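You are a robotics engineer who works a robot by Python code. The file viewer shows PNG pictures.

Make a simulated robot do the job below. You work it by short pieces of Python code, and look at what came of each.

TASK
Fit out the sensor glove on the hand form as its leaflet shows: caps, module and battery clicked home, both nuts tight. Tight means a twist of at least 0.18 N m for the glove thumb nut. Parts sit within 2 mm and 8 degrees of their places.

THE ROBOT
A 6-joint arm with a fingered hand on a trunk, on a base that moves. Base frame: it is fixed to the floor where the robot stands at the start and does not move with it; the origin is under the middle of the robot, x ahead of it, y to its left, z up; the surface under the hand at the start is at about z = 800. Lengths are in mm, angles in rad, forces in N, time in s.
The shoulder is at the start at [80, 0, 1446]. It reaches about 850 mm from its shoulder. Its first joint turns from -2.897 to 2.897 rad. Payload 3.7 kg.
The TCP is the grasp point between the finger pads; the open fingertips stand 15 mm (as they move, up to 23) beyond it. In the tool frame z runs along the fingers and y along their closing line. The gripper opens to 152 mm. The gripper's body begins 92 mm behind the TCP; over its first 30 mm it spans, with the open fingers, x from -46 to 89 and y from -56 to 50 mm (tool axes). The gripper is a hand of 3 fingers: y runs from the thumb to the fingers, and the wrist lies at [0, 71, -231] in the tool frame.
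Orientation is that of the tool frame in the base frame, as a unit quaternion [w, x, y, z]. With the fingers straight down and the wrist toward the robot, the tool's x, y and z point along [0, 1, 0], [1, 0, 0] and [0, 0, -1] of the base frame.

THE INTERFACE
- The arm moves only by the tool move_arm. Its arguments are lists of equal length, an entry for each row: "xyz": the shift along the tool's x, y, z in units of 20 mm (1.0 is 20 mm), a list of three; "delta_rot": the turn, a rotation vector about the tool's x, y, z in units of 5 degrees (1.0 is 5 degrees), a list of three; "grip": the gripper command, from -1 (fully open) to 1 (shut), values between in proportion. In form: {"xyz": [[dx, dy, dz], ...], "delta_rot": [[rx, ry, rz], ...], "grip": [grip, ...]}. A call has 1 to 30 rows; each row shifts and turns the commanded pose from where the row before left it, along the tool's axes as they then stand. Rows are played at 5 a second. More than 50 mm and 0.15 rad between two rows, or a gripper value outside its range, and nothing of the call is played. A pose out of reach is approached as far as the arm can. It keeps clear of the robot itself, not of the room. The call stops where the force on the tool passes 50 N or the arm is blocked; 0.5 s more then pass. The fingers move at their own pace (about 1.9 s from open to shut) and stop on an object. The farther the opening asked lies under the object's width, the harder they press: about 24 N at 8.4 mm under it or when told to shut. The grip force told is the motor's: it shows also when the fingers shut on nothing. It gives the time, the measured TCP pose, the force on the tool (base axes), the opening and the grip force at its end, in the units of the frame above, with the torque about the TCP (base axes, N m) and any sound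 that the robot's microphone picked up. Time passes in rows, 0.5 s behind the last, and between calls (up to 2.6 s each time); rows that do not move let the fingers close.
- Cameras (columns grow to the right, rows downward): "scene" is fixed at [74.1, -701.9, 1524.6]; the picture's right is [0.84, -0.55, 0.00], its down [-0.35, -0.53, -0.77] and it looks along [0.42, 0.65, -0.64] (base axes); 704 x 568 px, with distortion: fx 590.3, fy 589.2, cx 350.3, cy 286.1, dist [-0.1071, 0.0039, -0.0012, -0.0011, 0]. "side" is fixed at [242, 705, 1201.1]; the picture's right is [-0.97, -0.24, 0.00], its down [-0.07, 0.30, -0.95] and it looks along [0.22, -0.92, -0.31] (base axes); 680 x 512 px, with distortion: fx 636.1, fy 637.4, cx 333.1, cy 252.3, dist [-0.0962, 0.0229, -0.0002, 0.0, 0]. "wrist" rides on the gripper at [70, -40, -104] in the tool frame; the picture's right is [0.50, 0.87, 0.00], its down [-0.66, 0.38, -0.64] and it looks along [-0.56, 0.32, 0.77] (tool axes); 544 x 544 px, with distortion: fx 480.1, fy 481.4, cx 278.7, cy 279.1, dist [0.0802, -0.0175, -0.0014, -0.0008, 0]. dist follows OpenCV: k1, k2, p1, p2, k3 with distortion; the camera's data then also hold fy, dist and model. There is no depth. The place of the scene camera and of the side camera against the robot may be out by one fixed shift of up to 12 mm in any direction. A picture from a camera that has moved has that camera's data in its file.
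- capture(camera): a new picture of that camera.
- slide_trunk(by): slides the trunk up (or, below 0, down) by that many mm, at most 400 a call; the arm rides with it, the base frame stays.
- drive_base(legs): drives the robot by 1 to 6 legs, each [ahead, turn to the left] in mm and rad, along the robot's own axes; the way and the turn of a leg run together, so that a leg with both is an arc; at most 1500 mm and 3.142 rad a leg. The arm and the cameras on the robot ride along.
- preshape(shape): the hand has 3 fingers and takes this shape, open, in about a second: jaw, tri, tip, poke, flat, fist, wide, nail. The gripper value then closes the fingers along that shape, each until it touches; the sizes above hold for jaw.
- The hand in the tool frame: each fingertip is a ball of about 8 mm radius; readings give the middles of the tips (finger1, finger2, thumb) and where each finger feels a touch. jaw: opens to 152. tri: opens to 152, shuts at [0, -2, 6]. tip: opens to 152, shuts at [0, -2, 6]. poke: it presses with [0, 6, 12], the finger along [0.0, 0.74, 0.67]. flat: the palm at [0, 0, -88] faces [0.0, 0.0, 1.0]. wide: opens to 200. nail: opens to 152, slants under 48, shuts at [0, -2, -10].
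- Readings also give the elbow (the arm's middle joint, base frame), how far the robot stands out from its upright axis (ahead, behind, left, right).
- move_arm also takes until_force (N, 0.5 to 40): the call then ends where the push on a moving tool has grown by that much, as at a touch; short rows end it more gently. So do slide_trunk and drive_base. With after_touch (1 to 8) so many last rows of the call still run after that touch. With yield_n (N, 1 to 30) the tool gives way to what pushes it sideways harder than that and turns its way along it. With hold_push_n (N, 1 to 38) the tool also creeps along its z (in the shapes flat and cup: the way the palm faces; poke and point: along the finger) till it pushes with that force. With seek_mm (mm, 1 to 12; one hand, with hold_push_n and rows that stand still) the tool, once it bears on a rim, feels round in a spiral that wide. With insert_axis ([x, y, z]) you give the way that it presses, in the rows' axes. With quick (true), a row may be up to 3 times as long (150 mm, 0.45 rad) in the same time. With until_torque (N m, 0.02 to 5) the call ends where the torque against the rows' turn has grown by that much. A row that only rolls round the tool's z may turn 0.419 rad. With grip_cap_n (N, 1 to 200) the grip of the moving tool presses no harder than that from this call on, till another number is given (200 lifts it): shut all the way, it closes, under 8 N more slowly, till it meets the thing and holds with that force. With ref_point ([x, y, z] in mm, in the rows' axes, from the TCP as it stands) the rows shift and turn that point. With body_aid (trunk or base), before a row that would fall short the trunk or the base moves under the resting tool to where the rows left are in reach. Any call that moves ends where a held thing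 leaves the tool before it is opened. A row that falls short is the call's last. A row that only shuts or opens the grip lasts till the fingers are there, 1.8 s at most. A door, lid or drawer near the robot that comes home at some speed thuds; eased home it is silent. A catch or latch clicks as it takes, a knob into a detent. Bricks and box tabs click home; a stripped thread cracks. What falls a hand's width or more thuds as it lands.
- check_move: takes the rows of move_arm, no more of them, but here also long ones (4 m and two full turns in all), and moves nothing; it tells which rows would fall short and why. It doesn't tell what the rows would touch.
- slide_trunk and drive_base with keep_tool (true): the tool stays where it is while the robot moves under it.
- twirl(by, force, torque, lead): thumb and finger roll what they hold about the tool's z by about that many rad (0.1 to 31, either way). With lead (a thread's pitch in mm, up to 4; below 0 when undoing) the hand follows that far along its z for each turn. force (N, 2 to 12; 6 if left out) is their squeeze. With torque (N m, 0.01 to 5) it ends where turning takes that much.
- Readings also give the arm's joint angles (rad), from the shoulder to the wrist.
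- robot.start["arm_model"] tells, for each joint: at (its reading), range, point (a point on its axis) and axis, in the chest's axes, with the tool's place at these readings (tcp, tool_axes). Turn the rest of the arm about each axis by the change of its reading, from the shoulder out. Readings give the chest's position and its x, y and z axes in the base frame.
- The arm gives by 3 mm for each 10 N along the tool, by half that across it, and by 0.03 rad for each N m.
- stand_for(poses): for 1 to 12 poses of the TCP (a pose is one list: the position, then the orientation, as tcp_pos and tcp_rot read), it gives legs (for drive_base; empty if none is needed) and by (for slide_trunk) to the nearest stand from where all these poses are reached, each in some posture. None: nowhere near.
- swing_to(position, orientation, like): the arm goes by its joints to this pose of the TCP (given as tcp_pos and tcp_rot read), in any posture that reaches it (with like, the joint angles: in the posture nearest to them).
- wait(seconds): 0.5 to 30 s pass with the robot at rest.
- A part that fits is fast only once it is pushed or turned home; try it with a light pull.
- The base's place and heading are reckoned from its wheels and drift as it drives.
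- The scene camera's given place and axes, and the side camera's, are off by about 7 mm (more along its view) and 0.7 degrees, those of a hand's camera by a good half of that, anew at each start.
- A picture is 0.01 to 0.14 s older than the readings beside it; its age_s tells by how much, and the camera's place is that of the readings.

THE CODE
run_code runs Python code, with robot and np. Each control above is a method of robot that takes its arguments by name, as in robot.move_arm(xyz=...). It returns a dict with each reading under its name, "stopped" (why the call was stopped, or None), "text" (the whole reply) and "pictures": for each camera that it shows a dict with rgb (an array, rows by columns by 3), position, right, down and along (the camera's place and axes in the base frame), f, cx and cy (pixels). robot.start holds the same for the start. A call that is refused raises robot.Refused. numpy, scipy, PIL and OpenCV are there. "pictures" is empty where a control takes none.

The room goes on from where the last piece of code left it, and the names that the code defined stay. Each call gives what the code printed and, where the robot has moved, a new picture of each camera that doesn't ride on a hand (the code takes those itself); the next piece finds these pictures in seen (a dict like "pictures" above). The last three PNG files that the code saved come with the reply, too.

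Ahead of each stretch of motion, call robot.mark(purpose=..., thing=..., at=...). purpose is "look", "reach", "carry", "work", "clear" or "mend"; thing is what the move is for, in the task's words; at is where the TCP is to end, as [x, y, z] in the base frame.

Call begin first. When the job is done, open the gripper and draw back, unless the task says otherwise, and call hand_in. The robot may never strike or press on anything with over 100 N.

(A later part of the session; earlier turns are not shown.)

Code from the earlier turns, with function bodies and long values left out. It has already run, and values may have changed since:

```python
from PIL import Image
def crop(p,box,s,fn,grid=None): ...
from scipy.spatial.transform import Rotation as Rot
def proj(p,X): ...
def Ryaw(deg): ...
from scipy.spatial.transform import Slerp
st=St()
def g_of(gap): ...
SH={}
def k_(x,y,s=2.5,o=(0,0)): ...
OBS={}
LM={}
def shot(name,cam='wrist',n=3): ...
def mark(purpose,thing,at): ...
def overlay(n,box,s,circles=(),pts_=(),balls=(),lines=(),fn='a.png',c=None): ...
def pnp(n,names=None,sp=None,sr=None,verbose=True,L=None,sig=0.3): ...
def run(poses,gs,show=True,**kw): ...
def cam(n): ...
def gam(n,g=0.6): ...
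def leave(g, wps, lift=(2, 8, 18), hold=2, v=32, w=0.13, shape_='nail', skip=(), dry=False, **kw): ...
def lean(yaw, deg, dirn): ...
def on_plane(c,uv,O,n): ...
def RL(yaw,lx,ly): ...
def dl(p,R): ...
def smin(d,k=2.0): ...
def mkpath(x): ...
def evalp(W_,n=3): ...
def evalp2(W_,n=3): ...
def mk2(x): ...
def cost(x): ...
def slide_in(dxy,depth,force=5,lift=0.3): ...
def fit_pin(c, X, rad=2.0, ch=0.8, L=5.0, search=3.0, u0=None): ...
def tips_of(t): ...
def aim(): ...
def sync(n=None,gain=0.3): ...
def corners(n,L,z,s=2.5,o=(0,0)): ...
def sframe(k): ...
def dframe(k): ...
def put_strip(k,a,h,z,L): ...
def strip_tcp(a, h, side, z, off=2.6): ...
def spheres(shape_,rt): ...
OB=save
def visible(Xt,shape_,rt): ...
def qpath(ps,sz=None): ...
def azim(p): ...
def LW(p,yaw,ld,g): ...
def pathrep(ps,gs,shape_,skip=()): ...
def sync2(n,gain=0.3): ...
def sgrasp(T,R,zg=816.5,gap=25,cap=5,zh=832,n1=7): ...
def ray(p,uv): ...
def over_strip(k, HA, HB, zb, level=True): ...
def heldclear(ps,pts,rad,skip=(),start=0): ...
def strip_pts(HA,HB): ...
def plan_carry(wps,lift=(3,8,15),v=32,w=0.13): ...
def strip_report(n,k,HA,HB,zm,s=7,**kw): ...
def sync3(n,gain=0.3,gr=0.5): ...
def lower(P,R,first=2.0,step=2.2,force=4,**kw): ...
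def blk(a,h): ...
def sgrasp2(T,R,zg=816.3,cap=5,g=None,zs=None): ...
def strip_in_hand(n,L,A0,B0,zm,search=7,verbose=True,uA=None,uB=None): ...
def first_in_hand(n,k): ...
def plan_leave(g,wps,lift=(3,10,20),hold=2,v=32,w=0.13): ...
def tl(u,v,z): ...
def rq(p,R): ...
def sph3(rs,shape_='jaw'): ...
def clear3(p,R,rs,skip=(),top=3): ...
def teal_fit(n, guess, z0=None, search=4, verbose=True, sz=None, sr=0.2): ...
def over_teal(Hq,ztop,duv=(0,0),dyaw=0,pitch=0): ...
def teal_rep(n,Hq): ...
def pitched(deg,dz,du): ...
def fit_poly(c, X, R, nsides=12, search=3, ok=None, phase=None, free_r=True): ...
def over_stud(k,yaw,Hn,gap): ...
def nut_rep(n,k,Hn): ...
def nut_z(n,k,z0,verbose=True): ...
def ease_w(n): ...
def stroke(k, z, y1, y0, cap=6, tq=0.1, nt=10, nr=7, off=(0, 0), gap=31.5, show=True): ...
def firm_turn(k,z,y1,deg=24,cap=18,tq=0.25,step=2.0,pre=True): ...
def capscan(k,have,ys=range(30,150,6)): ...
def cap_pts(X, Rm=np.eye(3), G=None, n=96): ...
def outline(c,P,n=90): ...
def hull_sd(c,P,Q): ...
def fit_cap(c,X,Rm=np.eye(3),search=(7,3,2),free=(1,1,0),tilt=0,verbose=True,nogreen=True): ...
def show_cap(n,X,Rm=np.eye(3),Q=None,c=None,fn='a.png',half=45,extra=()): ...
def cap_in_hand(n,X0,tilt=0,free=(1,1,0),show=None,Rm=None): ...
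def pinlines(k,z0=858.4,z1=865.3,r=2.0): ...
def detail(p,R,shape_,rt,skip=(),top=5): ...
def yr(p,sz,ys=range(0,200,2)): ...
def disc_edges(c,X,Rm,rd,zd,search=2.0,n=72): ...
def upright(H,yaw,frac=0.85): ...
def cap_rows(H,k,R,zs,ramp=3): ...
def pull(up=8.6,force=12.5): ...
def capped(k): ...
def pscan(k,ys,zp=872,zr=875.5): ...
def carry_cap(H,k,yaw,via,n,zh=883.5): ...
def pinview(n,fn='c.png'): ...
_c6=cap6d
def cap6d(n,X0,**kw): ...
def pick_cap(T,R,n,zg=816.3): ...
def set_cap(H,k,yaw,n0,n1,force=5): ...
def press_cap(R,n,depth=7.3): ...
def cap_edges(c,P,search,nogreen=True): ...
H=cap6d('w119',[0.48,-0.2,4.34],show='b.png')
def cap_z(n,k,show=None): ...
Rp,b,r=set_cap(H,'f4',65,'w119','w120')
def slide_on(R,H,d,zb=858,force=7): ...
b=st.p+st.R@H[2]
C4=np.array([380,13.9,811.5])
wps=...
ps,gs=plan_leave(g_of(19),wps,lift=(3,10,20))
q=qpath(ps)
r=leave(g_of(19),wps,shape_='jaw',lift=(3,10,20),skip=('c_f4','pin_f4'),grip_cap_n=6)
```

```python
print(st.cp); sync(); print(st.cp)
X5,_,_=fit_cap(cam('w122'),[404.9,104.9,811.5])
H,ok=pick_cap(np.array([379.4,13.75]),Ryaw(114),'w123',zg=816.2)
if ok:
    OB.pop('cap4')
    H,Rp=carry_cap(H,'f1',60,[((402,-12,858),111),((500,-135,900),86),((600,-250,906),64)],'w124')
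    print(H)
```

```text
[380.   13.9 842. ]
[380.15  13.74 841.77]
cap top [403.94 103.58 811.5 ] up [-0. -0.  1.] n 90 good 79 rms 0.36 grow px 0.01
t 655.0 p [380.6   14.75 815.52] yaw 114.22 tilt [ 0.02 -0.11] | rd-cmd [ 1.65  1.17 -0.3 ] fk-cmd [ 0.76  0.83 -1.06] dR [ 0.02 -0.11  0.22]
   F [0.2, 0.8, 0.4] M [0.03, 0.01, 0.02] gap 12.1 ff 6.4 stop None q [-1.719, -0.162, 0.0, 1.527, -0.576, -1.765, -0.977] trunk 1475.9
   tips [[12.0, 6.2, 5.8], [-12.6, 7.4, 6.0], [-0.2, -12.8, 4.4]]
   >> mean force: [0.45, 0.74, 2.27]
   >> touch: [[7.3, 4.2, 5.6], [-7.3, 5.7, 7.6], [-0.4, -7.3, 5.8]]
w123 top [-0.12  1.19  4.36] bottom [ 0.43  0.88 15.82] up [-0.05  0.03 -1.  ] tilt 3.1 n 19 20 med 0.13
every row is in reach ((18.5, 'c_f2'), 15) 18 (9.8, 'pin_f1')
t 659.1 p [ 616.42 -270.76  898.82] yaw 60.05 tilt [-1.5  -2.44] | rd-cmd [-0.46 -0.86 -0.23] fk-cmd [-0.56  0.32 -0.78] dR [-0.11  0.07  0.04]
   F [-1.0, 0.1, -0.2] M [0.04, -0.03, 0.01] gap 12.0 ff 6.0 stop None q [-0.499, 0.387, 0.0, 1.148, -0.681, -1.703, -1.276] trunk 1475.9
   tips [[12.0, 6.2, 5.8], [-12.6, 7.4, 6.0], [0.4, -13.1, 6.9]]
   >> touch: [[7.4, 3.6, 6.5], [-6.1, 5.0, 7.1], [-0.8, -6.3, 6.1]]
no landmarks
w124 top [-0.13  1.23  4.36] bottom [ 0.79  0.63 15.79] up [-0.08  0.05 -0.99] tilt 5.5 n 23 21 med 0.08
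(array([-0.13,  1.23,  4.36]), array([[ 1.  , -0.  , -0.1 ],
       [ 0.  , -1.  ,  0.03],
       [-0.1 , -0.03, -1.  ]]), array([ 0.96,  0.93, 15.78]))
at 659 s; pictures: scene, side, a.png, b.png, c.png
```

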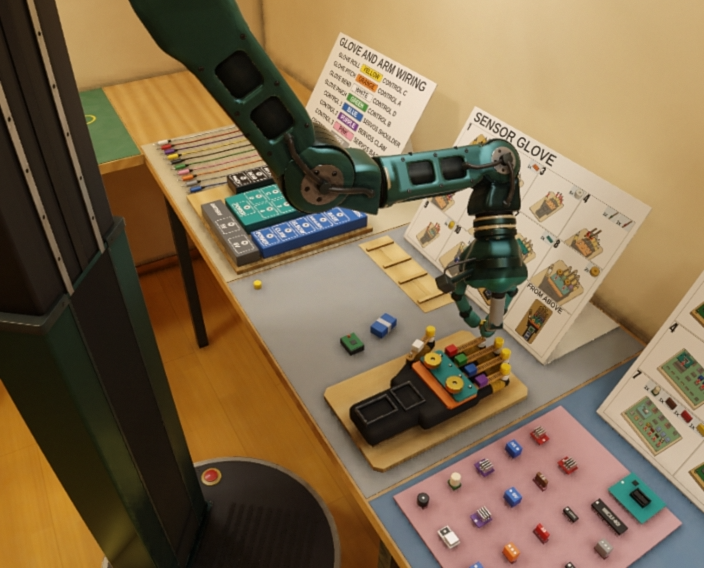

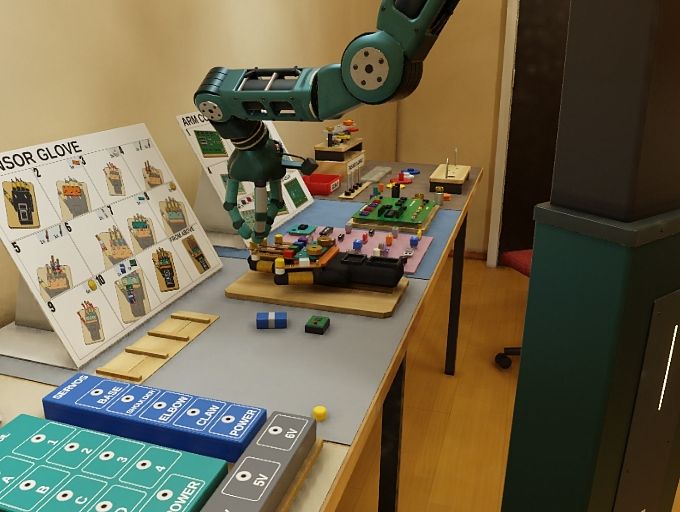

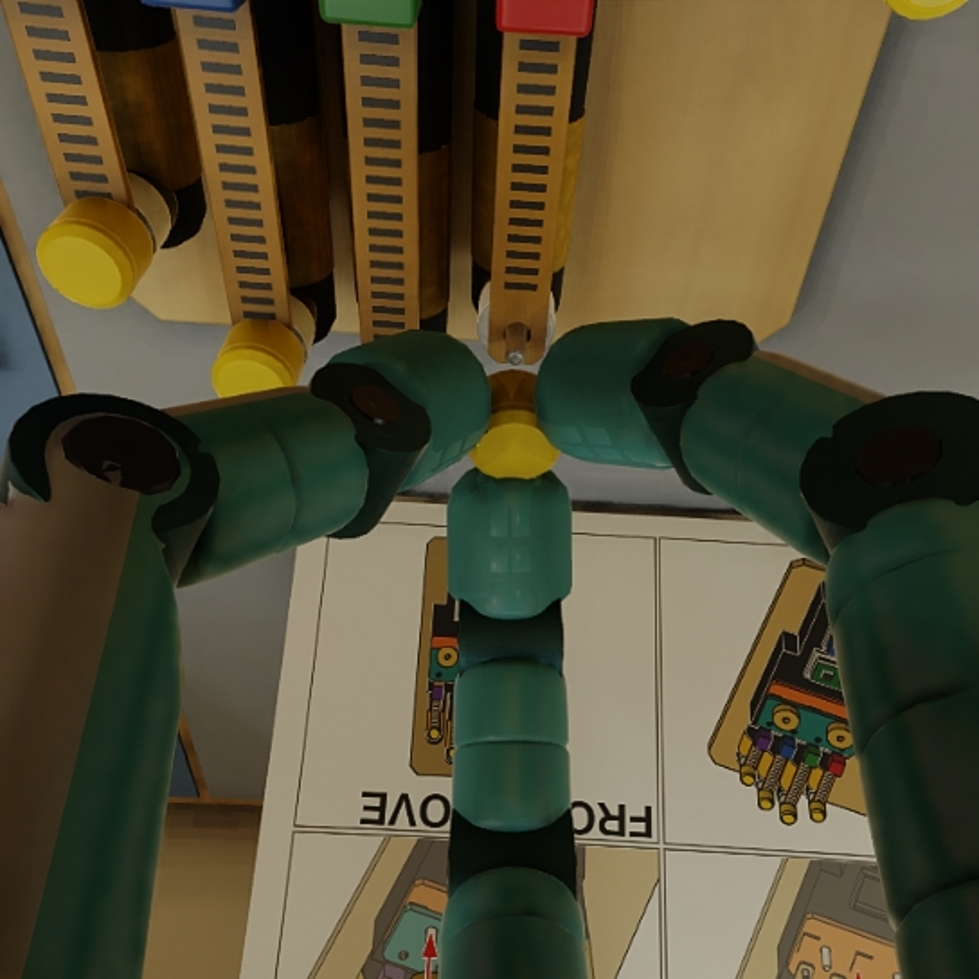

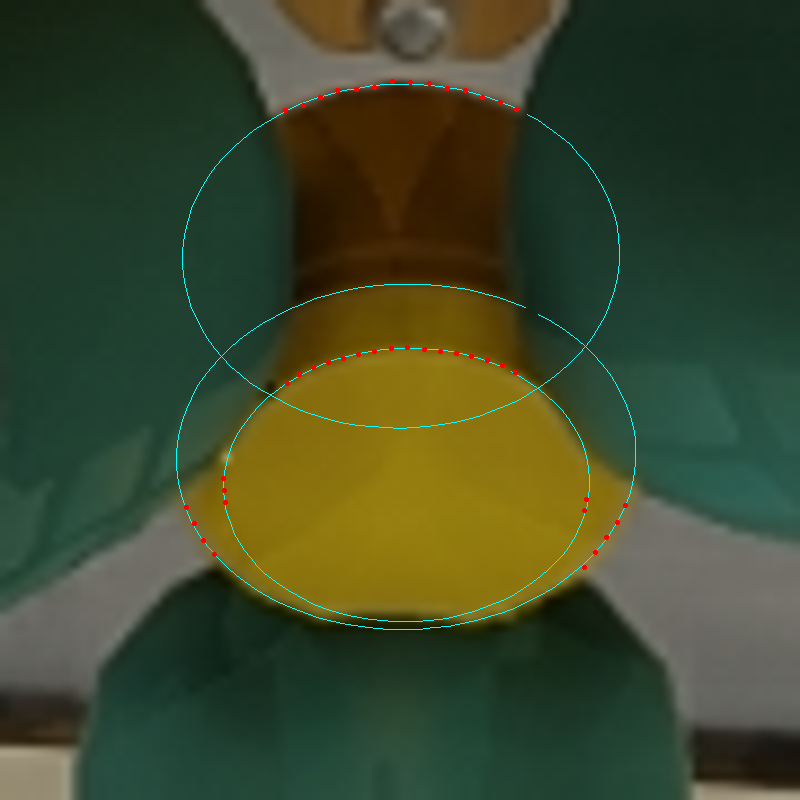

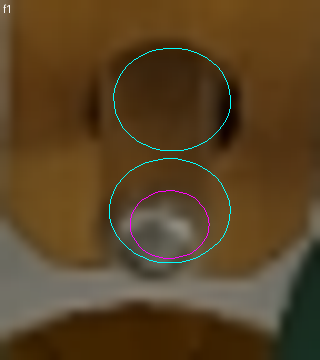

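```python
u=proj(cam('w124'),LM['f1'])[0].round().astype(int); OBS.setdefault('f1',{})['w124']=k_(158,237,10,(u[0]-16,u[1]-22)); pnp('w124',names=['f1'],sp=0.7)
for k in ('f3','f4'): cap_z('w124',k)
Rp,b,r=set_cap(H,'f1',60,'w124','w125',force=6)
b=st.p+st.R@H[2]; print(b)
if 861.5<=b[2]<864.5 and np.hypot(*r['force'][:2])>1:
    r=slide_on(Rp,H,np.clip(np.array(r['force'][:2])*0.4,-1,1)); b=st.p+st.R@H[2]; print(b)
if b[2]<861.5:
    ok,r=press_cap(Rp,'w126')
    if ok: r=pull(up=r['force'][2]*0.62+2.8)
else: crop(SH['w125'],(100,50,460,410),2.6,'a.png')
```

```text
w124 pose [ 616.1  -270.39  898.61] yaw 60.05 d [-0.32  0.37 -0.21] [0.01 0.01 0.  ] | ep-cmd [-0.83  0.1  -0.72] rms 0.02 []
w124 f3 top z 870.53 n 44 rms 0.61
w124 f4 top z 870.71 n 76 rms 0.37
seen-aim [-0.8  -0.28 -1.28]
every row is in reach [(0.3, 's_green', 14), (0.4, 's_red', 0), (2.9, 'spf1', 0)]
t 661.6 p [ 616.88 -270.27  875.02] yaw 60.08 tilt [-1.2  -3.95] | rd-cmd [-1.21  0.62  2.11] fk-cmd [ 0.98 -0.03  0.35] dR [-0.21 -0.12  0.04]
   F [0.0, -0.1, 2.5] M [-0.01, -0.02, 0.0] gap 12.0 ff 6.2 stop None q [-0.494, 0.393, 0.0, 1.047, -0.667, -1.607, -1.208] trunk 1475.8
   tips [[12.0, 6.2, 5.8], [-12.6, 7.4, 6.0], [0.4, -13.1, 6.9]]
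   >> touch: [[6.8, 3.4, 5.8], [-5.6, 5.2, 6.0], [-0.1, -6.0, 4.7]]
no landmarks
w125 top [-0.36  1.43  4.36] bottom [ 0.78  1.01 15.77] up [-0.1   0.04 -0.99] tilt 6.1 n 21 27 med 0.06
cap bottom [ 617.8  -268.99  859.25] off pin [0.11 0.56]
[ 617.61 -269.31  859.23]
t 663.9 p [ 618.04 -270.03  873.3 ] yaw 60.19 tilt [-1.31 -3.92] | rd-cmd [1.   1.19 7.01] fk-cmd [ 1.09 -0.12  6.61] dR [-0.32 -0.08  0.15]
   F [0.2, 0.0, 3.9] M [0.01, 0.01, -0.02] gap 12.1 ff 18.0 stop stopped in row 8: the force on the tool changed by as much as was asked; the commanded pose now lies on the row's line, as far along as the tool got q [-0.494, 0.394, 0.0, 1.042, -0.667, -1.604, -1.204] trunk 1475.6
   tips [[10.7, 7.0, 4.7], [-10.8, 5.8, 4.5], [0.3, -11.4, 4.6]]
   >> touch: [[7.7, 3.8, 4.8], [-5.7, 6.1, 4.8], [1.5, -5.8, 3.7]]
   >> stopped in row 8: the force on the tool changed by as much as was asked; the commanded pose now lies on the row's line, as far along as the tool got
   (resync)
at 664 s; pictures: scene, side, a.png
```

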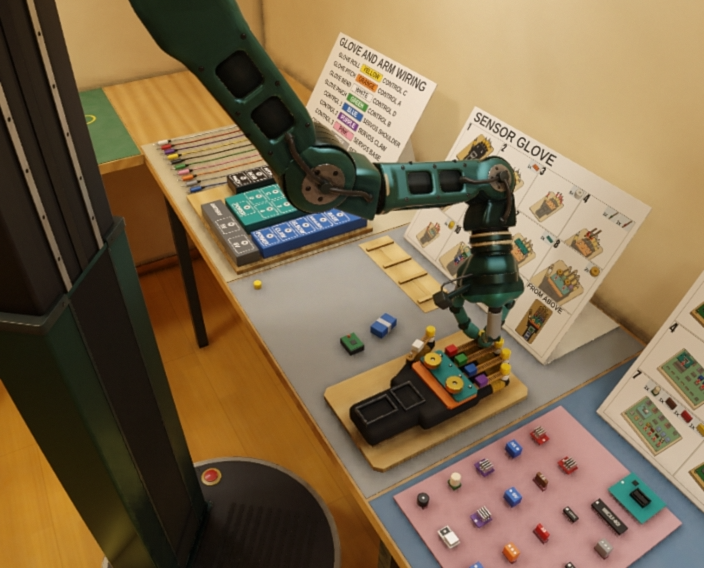

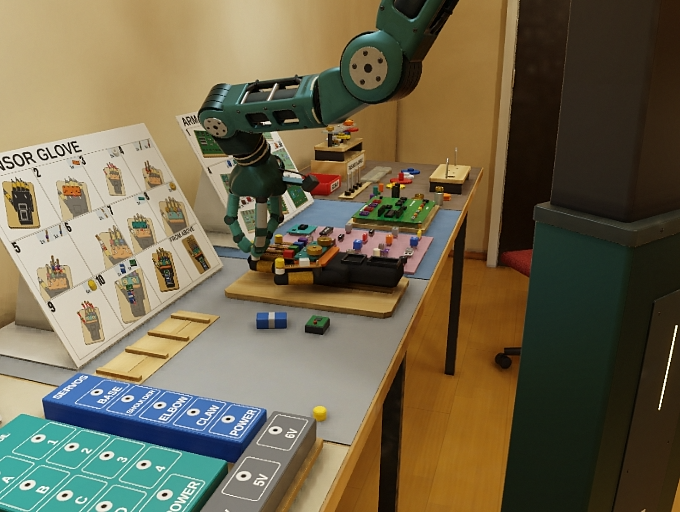

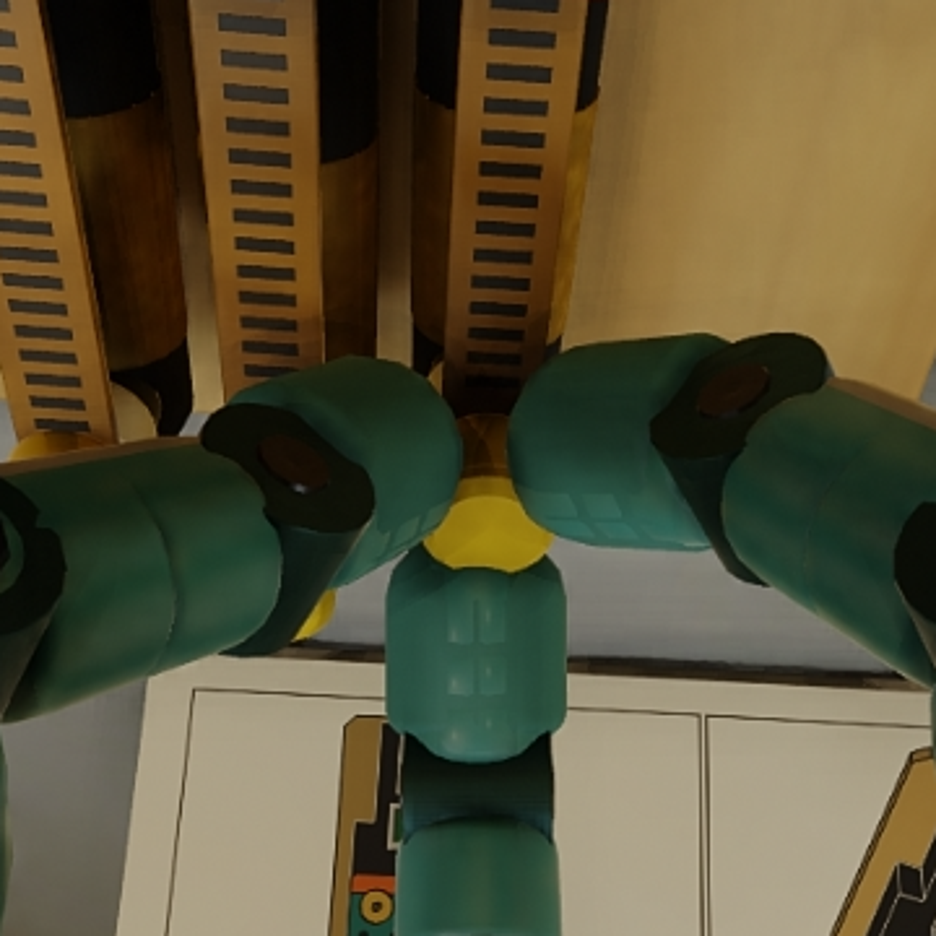

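```python
sync(); print(st.cp)
Rn=Ryaw(60); pn=np.r_[LM['f1'][:2]+[0.2,0],877.3]; mark('mend','cap',pn)
sl=Slerp([0,1],Rot.from_matrix([st.cR,Rn])); p0=st.cp.copy(); g=g_of(17)
ps=[(p0+[0,0,0.8],st.cR),(p0+[0,0,1.5],st.cR),((p0+pn)/2+[0,0,0.8],sl(0.5).as_matrix()),(pn,Rn),(pn,Rn),(pn,Rn),(pn,Rn)]; gs=[g,g,g,g,1,1,1]
r=run(ps,gs,grip_cap_n=18)
Rp=Rn
ok,r=press_cap(Rp,'w127',depth=8.3)
if ok: r=pull(up=r['force'][2]*0.62+2.8)
```

```text
[ 617.78 -270.44  871.42]
t 666.6 p [ 618.73 -269.09  878.39] yaw 60.08 tilt [ 0.22 -0.06] | rd-cmd [0.91 0.47 1.1 ] fk-cmd [0.76 0.44 1.08] dR [ 0.22 -0.06  0.08]
   F [1.3, 0.2, -0.8] M [-0.01, 0.0, 0.03] gap 12.9 ff 17.0 stop None q [-0.492, 0.454, 0.0, 0.958, -0.658, -1.637, -1.234] trunk 1476.5
   tips [[9.9, 6.2, 4.3], [-10.8, 5.8, 4.5], [0.3, -13.1, 6.4]]
   >> mean force: [0.6, -0.07, 0.21]
   >> touch: [[5.3, 3.2, 4.7], [-7.4, 2.6, 4.8], [0.1, -6.9, 5.1]]
t 668.7 p [ 618.68 -269.56  872.12] yaw 59.97 tilt [ 0.11 -0.03] | rd-cmd [0.31 0.78 3.  ] fk-cmd [ 1.27 -0.8   3.24] dR [ 0.11 -0.03 -0.03]
   F [-0.5, 1.3, 7.5] M [-0.02, 0.0, 0.0] gap 11.9 ff 18.0 stop None q [-0.49, 0.466, 0.0, 0.913, -0.658, -1.611, -1.213] trunk 1476.4
   tips [[9.9, 6.2, 4.3], [-10.8, 5.8, 4.5], [0.3, -13.1, 6.4]]
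   >> touch: [[5.8, 3.1, 5.3], [-7.0, 2.8, 3.4], [0.3, -7.8, 4.5]]
at 669 s; pictures: scene, side, a.png
```

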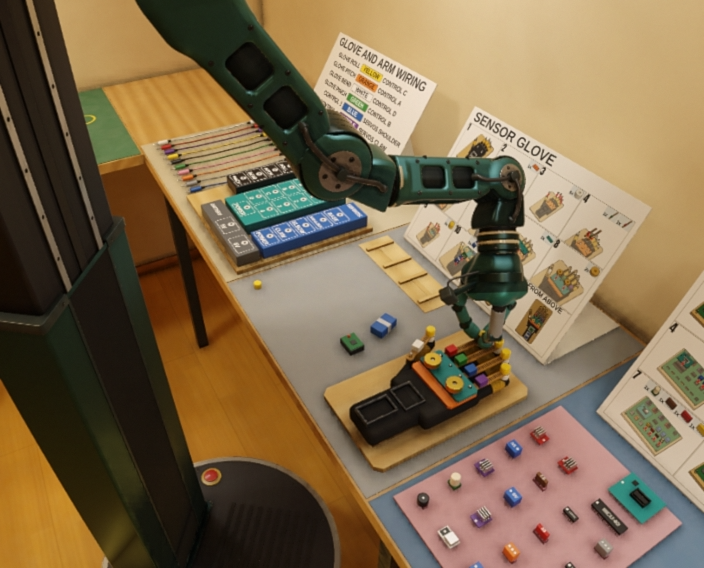

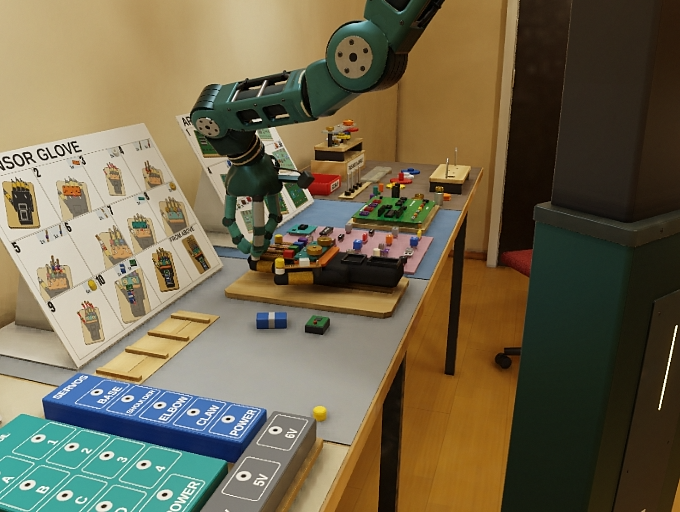

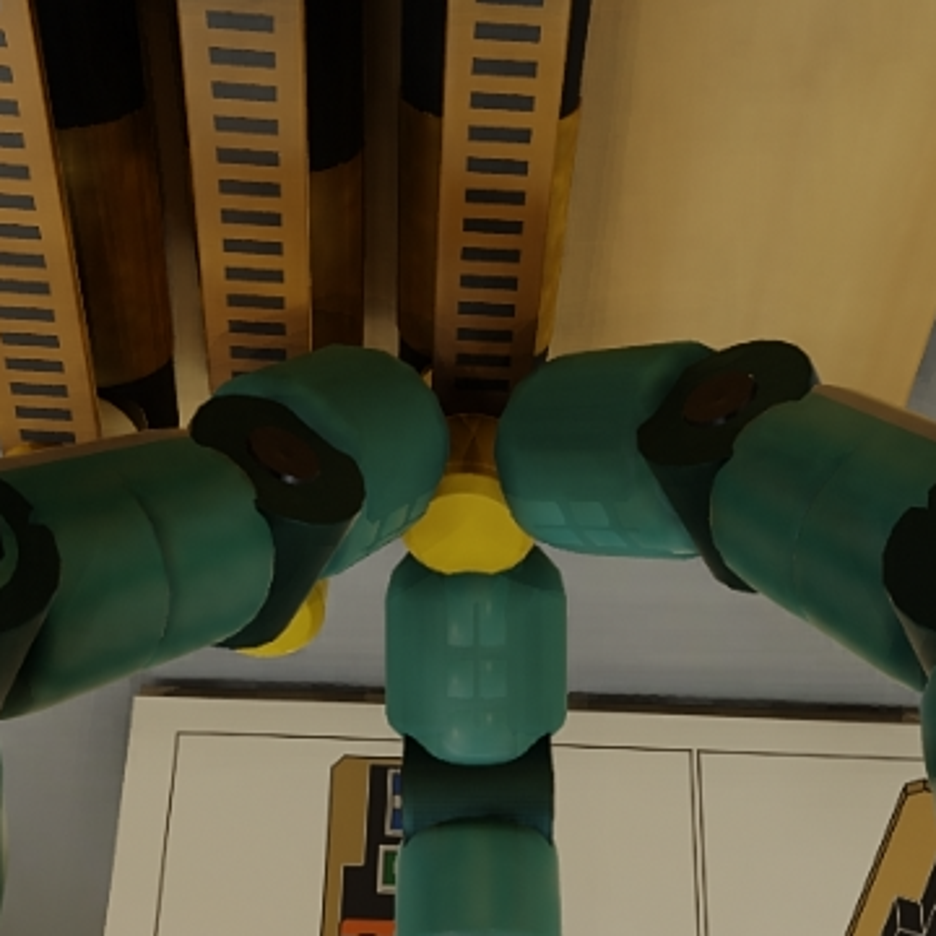

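```python
mark('work','cap',np.r_[LM['f1'][:2],870.5])
p0=st.cp.copy(); ps=[(p0-[0,0,d],Rp) for d in (1,2,3,4)]
r=run(ps,[1]*len(ps),until_force=10); st.cR=Rp.copy(); sync()
w=shot('w128'); crop(w,(100,50,460,410),2.6,'a.png')
if 'snap' in r['text']: r=pull(up=r['force'][2]*0.62+2.8,force=r['force'][2]+3)
```

```text
t 669.7 p [ 619.4  -269.87  871.64] yaw 59.97 tilt [ 0.08 -0.14] | rd-cmd [1.61 0.26 7.  ] fk-cmd [ 1.41 -0.9   6.29] dR [ 0.08 -0.14 -0.03]
   F [-1.6, 1.8, 12.0] M [0.05, 0.1, 0.01] gap 12.2 ff 17.7 stop None q [-0.49, 0.471, 0.0, 0.899, -0.658, -1.606, -1.208] trunk 1476.7
   tips [[9.9, 6.2, 4.3], [-10.8, 5.8, 4.5], [1.0, -11.8, 5.8]]
   >> touch: [[7.1, 2.4, 6.0], [-6.6, 2.9, 4.5], [-0.5, -7.4, 4.5]]
   (resync)
at 670 s; pictures: scene, side, a.png
```

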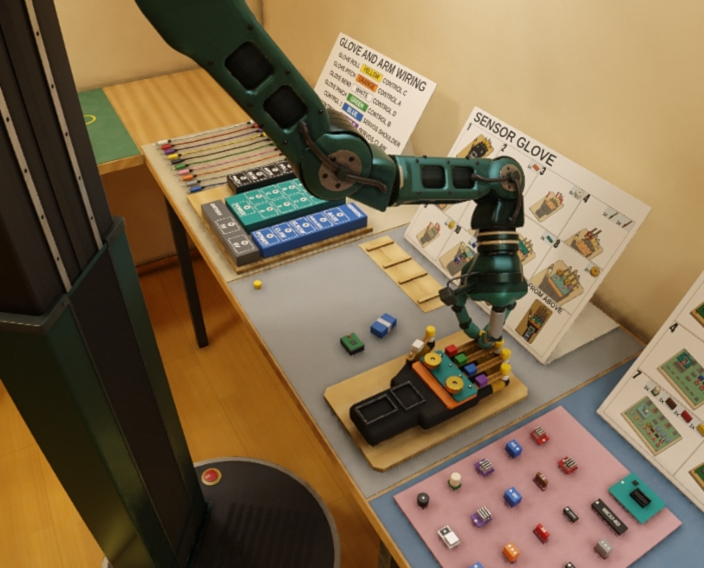

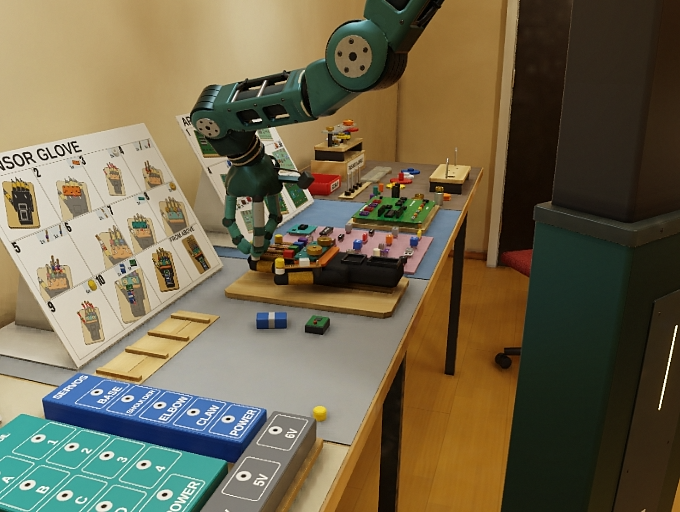

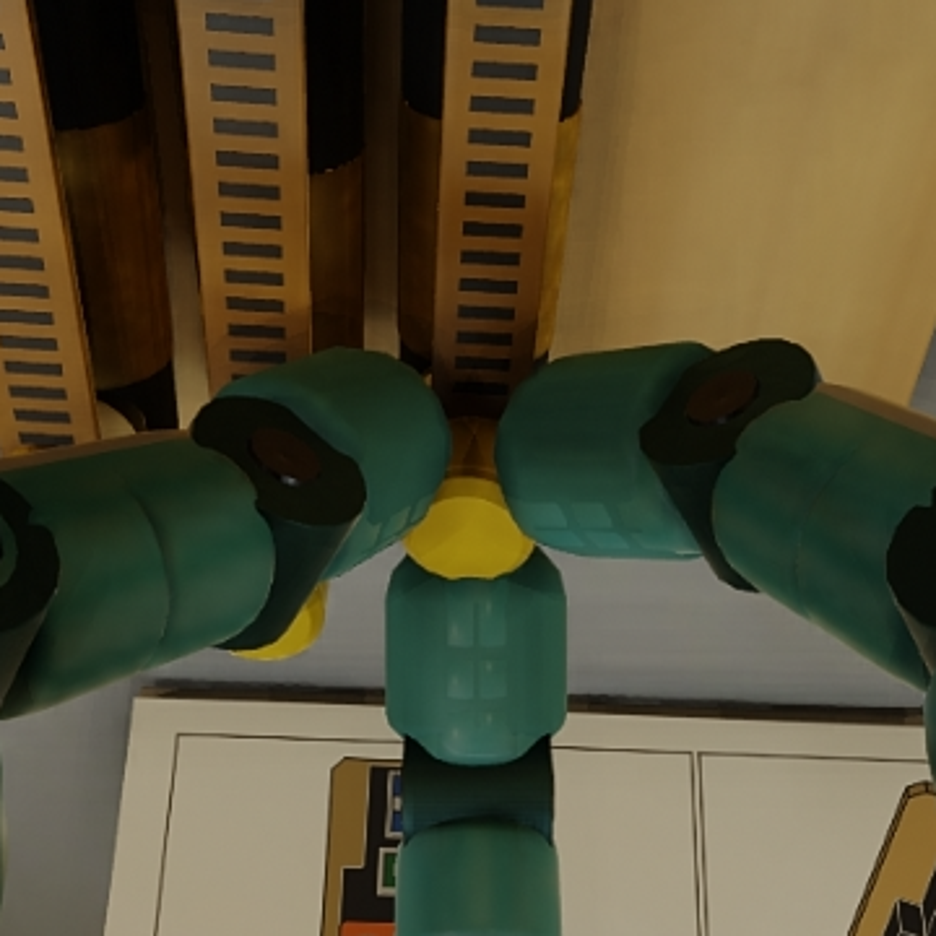

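```python
for n in ('w125','w126','w127','w128'):
    X,Rm,b=_c6(n,[0,0.5,3.0]); w=SH[n]; print('   world top',w['pp']+w['pR']@X,'up',w['pR']@Rm[:,2])
print('reference, snapped')
for n in ('w104','w111','w116','w121'):
    X,Rm,b=_c6(n,[0,0.5,3.0]); w=SH[n]; print('   world top',w['pp']+w['pR']@X,'up',w['pR']@Rm[:,2])
ims=[Image.fromarray(gam(n,0.6)['rgb']).crop((245,180,320,285)).resize((375,525),Image.BICUBIC) for n in ('w125','w126','w127','w128','w104','w111','w116','w121')]
W=Image.new('RGB',(1500,1050)); [W.paste(im,(375*(i%4),525*(i//4))) for i,im in enumerate(ims)]; W.save('a.png')
```

```text
w125 top [0.43 0.95 3.  ] bottom [ 1.56  0.52 14.42] up [-0.1   0.04 -0.99] tilt 6.0 n 21 27 med 0.04
   world top [ 617.19 -269.29  872.01] up [0.03 0.   1.  ]
w126 top [0.81 1.08 3.  ] bottom [ 0.22  1.87 14.44] up [ 0.05 -0.07 -1.  ] tilt 4.9 n 9 11 med 0.17
   world top [ 618.09 -268.75  870.27] up [-0.15 -0.01  0.99]
w127 top [-1.35  0.03  3.  ] bottom [ 0.29  0.21 14.36] up [-0.14 -0.02 -0.99] tilt 8.3 n 11 19 med 0.12
   world top [ 619.87 -270.2   869.12] up [ 0.12 -0.09  0.99]
w128 top [-1.72  0.33  3.  ] bottom [ 0.07  0.58 14.34] up [-0.16 -0.02 -0.99] tilt 9.0 n 10 20 med 0.13
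   world top [ 621.06 -270.44  868.65] up [ 0.12 -0.1   0.99]
reference, snapped
w104 top [-1.82 -0.17  3.  ] bottom [-1.6   0.1  14.47] up [-0.02 -0.02 -1.  ] tilt 1.7 n 9 35 med 0.15
   world top [ 558.91 -215.5   867.67] up [ 0.01 -0.02  1.  ]
w111 top [0.78 1.27 3.  ] bottom [ 3.04  3.78 13.97] up [-0.2  -0.22 -0.96] tilt 17.1 n 8 11 med 0.21
   world top [ 629.89 -294.92  868.2 ] up [ 0.33 -0.17  0.93]
w116 top [0.02 1.68 3.  ] bottom [-0.21  1.34 14.47] up [ 0.02  0.03 -1.  ] tilt 2.1 n 12 19 med 0.11
   world top [ 624.05 -317.84  869.95] up [0.03 0.   1.  ]
w121 top [-1.    0.27  3.  ] bottom [-1.45  0.31 14.47] up [ 0.04 -0.   -1.  ] tilt 2.2 n 13 31 med 0.13
   world top [ 601.82 -339.5   867.89] up [-0.01 -0.02  1.  ]
at 670 s; pictures: a.png
```

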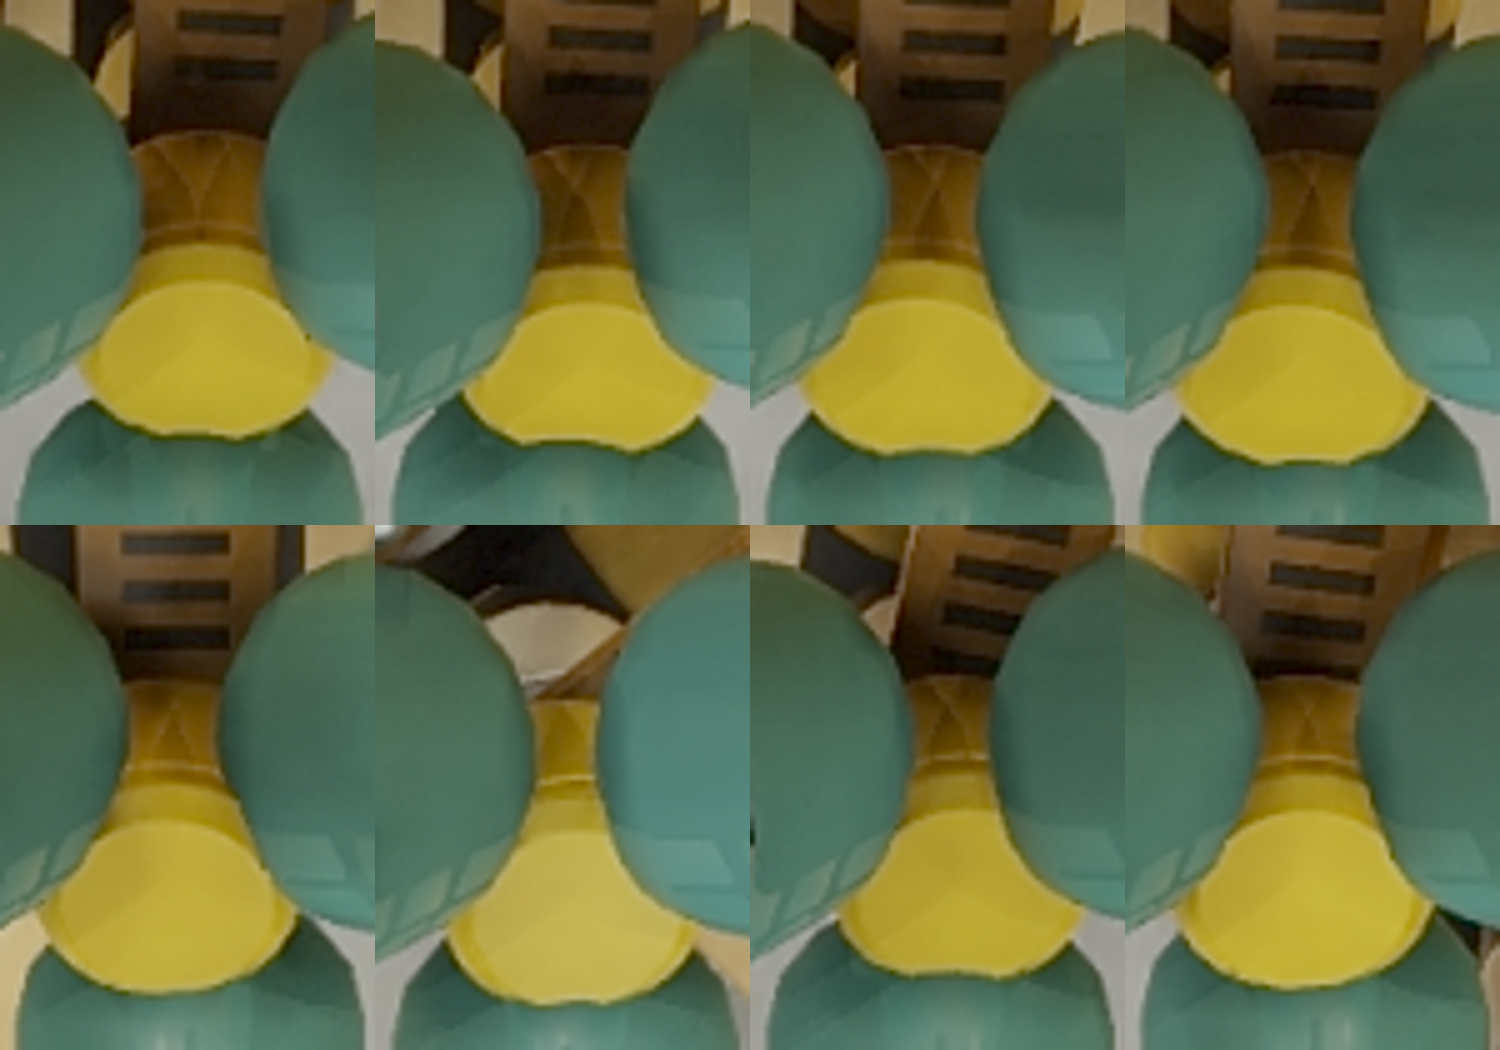

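```python
def top_press(k,R,n,pre,force=15,zt=888.5,zlow=876.5,dxy=(0,0)):
    xy=LM[k][:2]+np.array(dxy); ps=[a for a,b in pre]+[(np.r_[xy,zt],R)]*2; gs=[b for a,b in pre]+[1,1]
    r=run(ps,gs,grip_cap_n=12)
    w=shot(n); crop(w,(150,100,410,360),3.2,'b.png')
    return r
g=g_of(19); xy=LM['f1'][:2]; mark('mend','cap',np.r_[xy,884])
pre=[((np.r_[xy+[0.3,-0.2],z],Rp),gg) for z,gg in ((869,g),(872,g),(873,g),(877,g),(884,g),(888.5,g))]
r=top_press('f1',Rp,'w129',pre)
crop(SH['w129'],(0,0,544,544),1.8,'a.png')
```

```text
t 672.0 p [ 617.83 -268.78  888.17] yaw 60.08 tilt [ 0.11 -0.03] | rd-cmd [ 0.41  0.78 -0.5 ] fk-cmd [-0.13  0.76 -0.16] dR [ 0.11 -0.03  0.08]
   F [0.3, -0.2, -0.1] M [0.0, 0.0, 0.01] gap 10.9 ff 8.3 stop None q [-0.492, 0.44, 0.0, 1.019, -0.66, -1.676, -1.262] trunk 1477.0
   tips [[12.0, 6.7, 6.2], [-10.9, 5.6, 6.0], [-0.8, -13.8, 5.8]]
   >> touch: [[7.2, 4.3, 5.6], [-5.9, 2.3, 5.9], [0.2, -8.0, 5.2]]
at 672 s; pictures: scene, side, b.png, a.png
```

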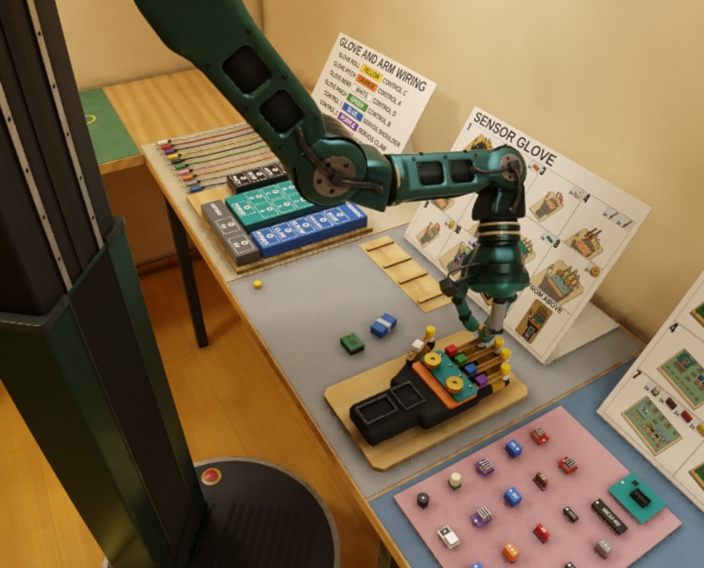

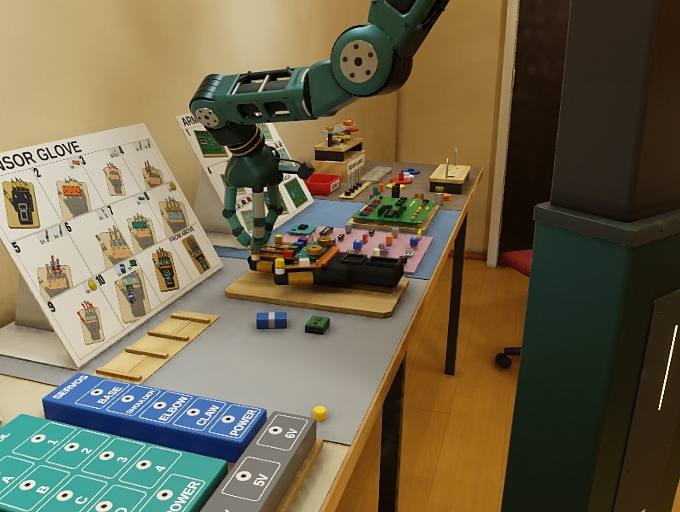

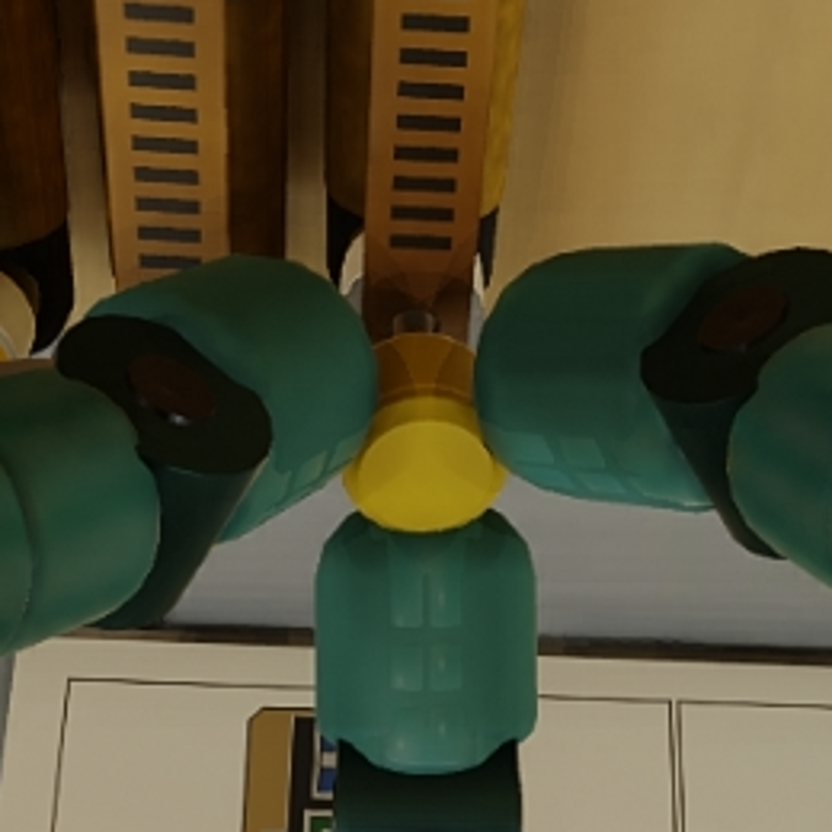

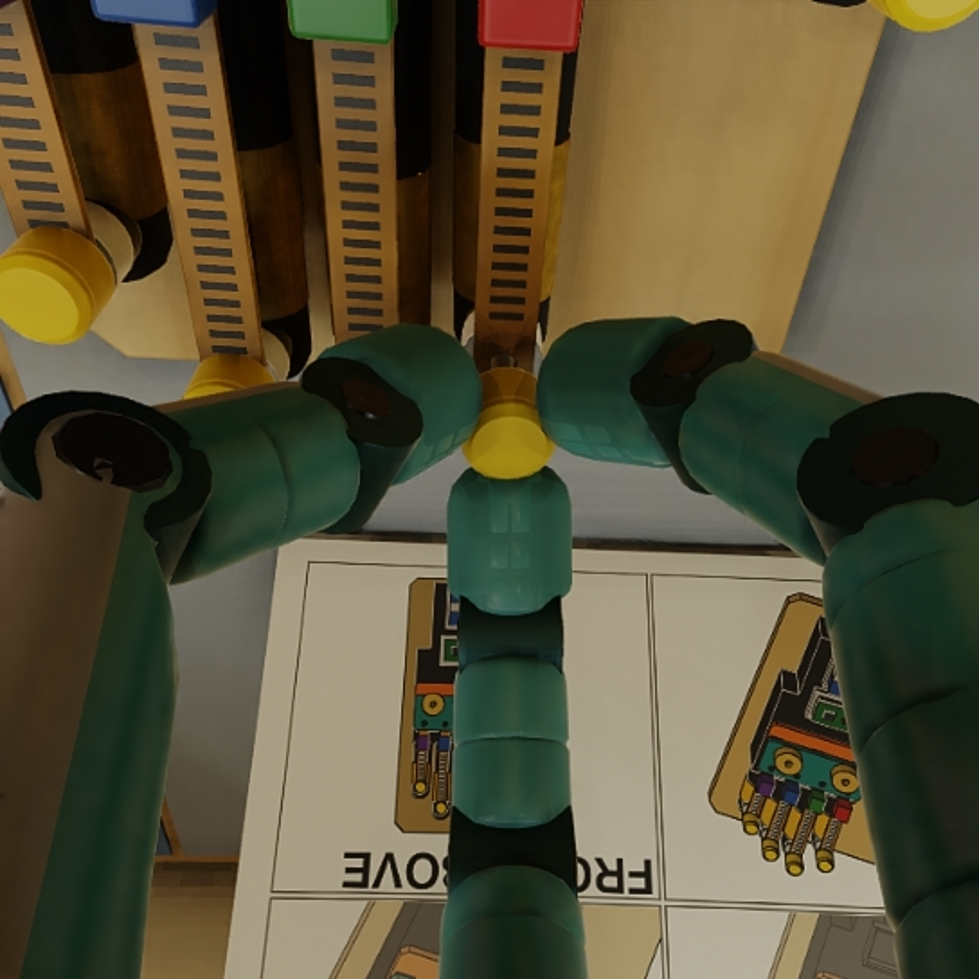

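```python
w=SH['w129']
for z0 in (3.0,4.4): H=cap6d('w129',[0,0,z0],show='b.png'); print(H[2],H[1][:,2])
for k in ('f3','f4'): cap_z('w129',k)
X,Rm,Q=fit_cap(cam('w124'),np.r_[LM['f4'][:2],870.7]); X,Rm,Q=fit_cap(cam('w129'),np.r_[LM['f4'][:2],870.7])
SH['tmp']=dict(w); SH['tmp']['rgb']=gam('w129',0.55)['rgb']
overlay('tmp',(255,180,310,235),15,lines=pinlines('f1'),fn='a.png')
tp=np.array(st.r['fingertips']); tc=np.array(st.r['touch']); print(tc.mean(0))
```

```text
w129 top [ 0.98 -0.32  3.  ] bottom [ 0.57 -0.82 14.46] up [ 0.04  0.04 -1.  ] tilt 3.2 n 22 39 med 0.09
[ 0.74 -0.52 14.48] [ 0.02  0.02 -1.  ]
w129 top [0.16 0.15 4.4 ] bottom [-0.22 -0.33 15.86] up [ 0.03  0.04 -1.  ] tilt 3.0 n 19 39 med 0.14
[-0.05 -0.03 15.88] [ 0.02  0.02 -1.  ]
w129 f3 top z 870.53 n 30 rms 1.29
w129 f4 top z 871.83 n 50 rms 0.49
cap top [ 599.57 -340.57  870.7 ] up [0. 0. 1.] n 73 good 70 rms 0.27 grow px 0.05
cap top [ 600.17 -341.04  870.7 ] up [0. 0. 1.] n 50 good 44 rms 0.35 grow px 0.23
[ 0.5  -0.47  5.57]
at 672 s; pictures: b.png, a.png
```

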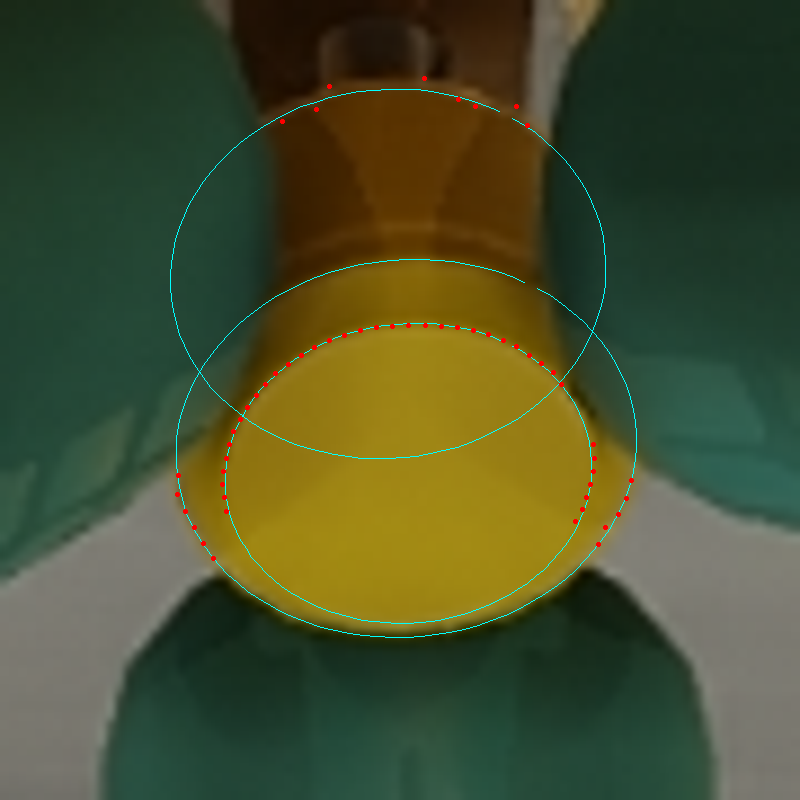

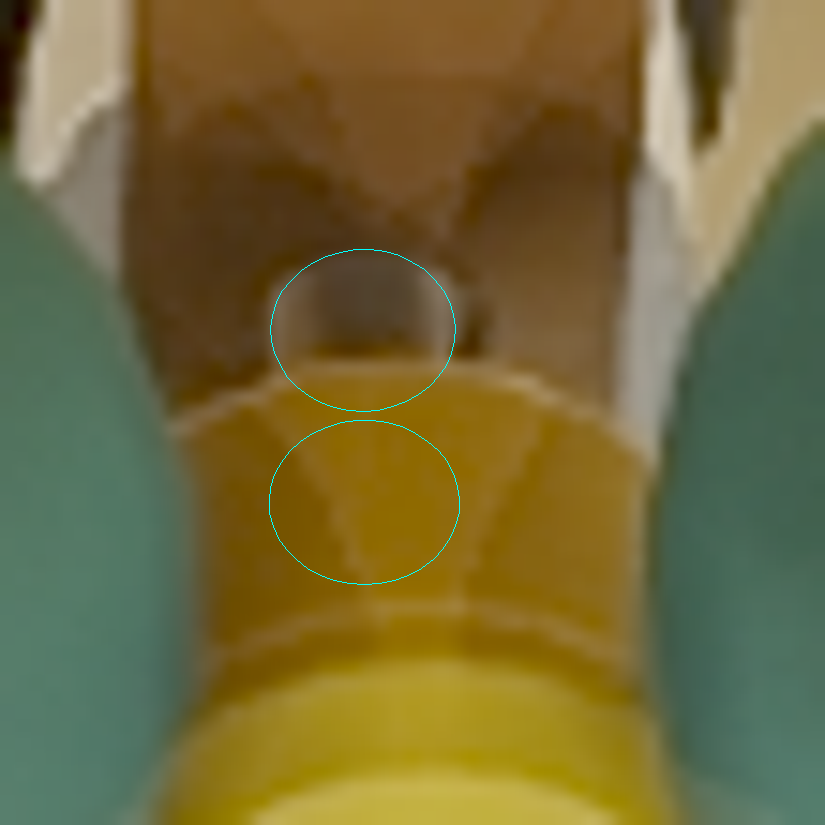

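```python
xy=np.array([618.05,-269.6]); mark('mend','cap',np.r_[xy,875.3])
ps=[(np.r_[xy,z],Rp) for z in (885.5,883,881,879,877,875.3)]
r=run(ps,[1]*len(ps),until_force=6,grip_cap_n=6)
if st.p[2]<878 and r['stopped'] is None:
    g=g_of(21); p0=st.cp.copy()
    r=run([(p0,Rp)]*3,[g]*3)
    w=shot('w130'); crop(w,(150,100,410,360),3.2,'a.png')
```

```text
t 673.7 p [ 618.41 -269.7   880.  ] yaw 60.08 tilt [ 0.11 -0.03] | rd-cmd [ 0.84 -0.08  4.4 ] fk-cmd [-0.13 -0.12  5.  ] dR [ 0.11 -0.03  0.08]
   F [-0.3, 0.1, 2.0] M [-0.03, 0.02, -0.01] gap 11.0 ff 6.2 stop stopped in row 6: the force on the tool changed by as much as was asked; the commanded pose now lies on the row's line, as far along as the tool got q [-0.49, 0.452, 0.0, 0.967, -0.658, -1.644, -1.239] trunk 1477.0
   tips [[12.8, 6.7, 4.8], [-9.8, 6.0, 6.1], [-0.8, -13.8, 5.8]]
   >> touch: [[7.5, 3.4, 4.2], [-4.8, 3.3, 6.0], [-0.3, -8.2, 4.8]]
   >> stopped in row 6: the force on the tool changed by as much as was asked; the commanded pose now lies on the row's line, as far along as the tool got
   (resync)
at 674 s; pictures: scene, side
```

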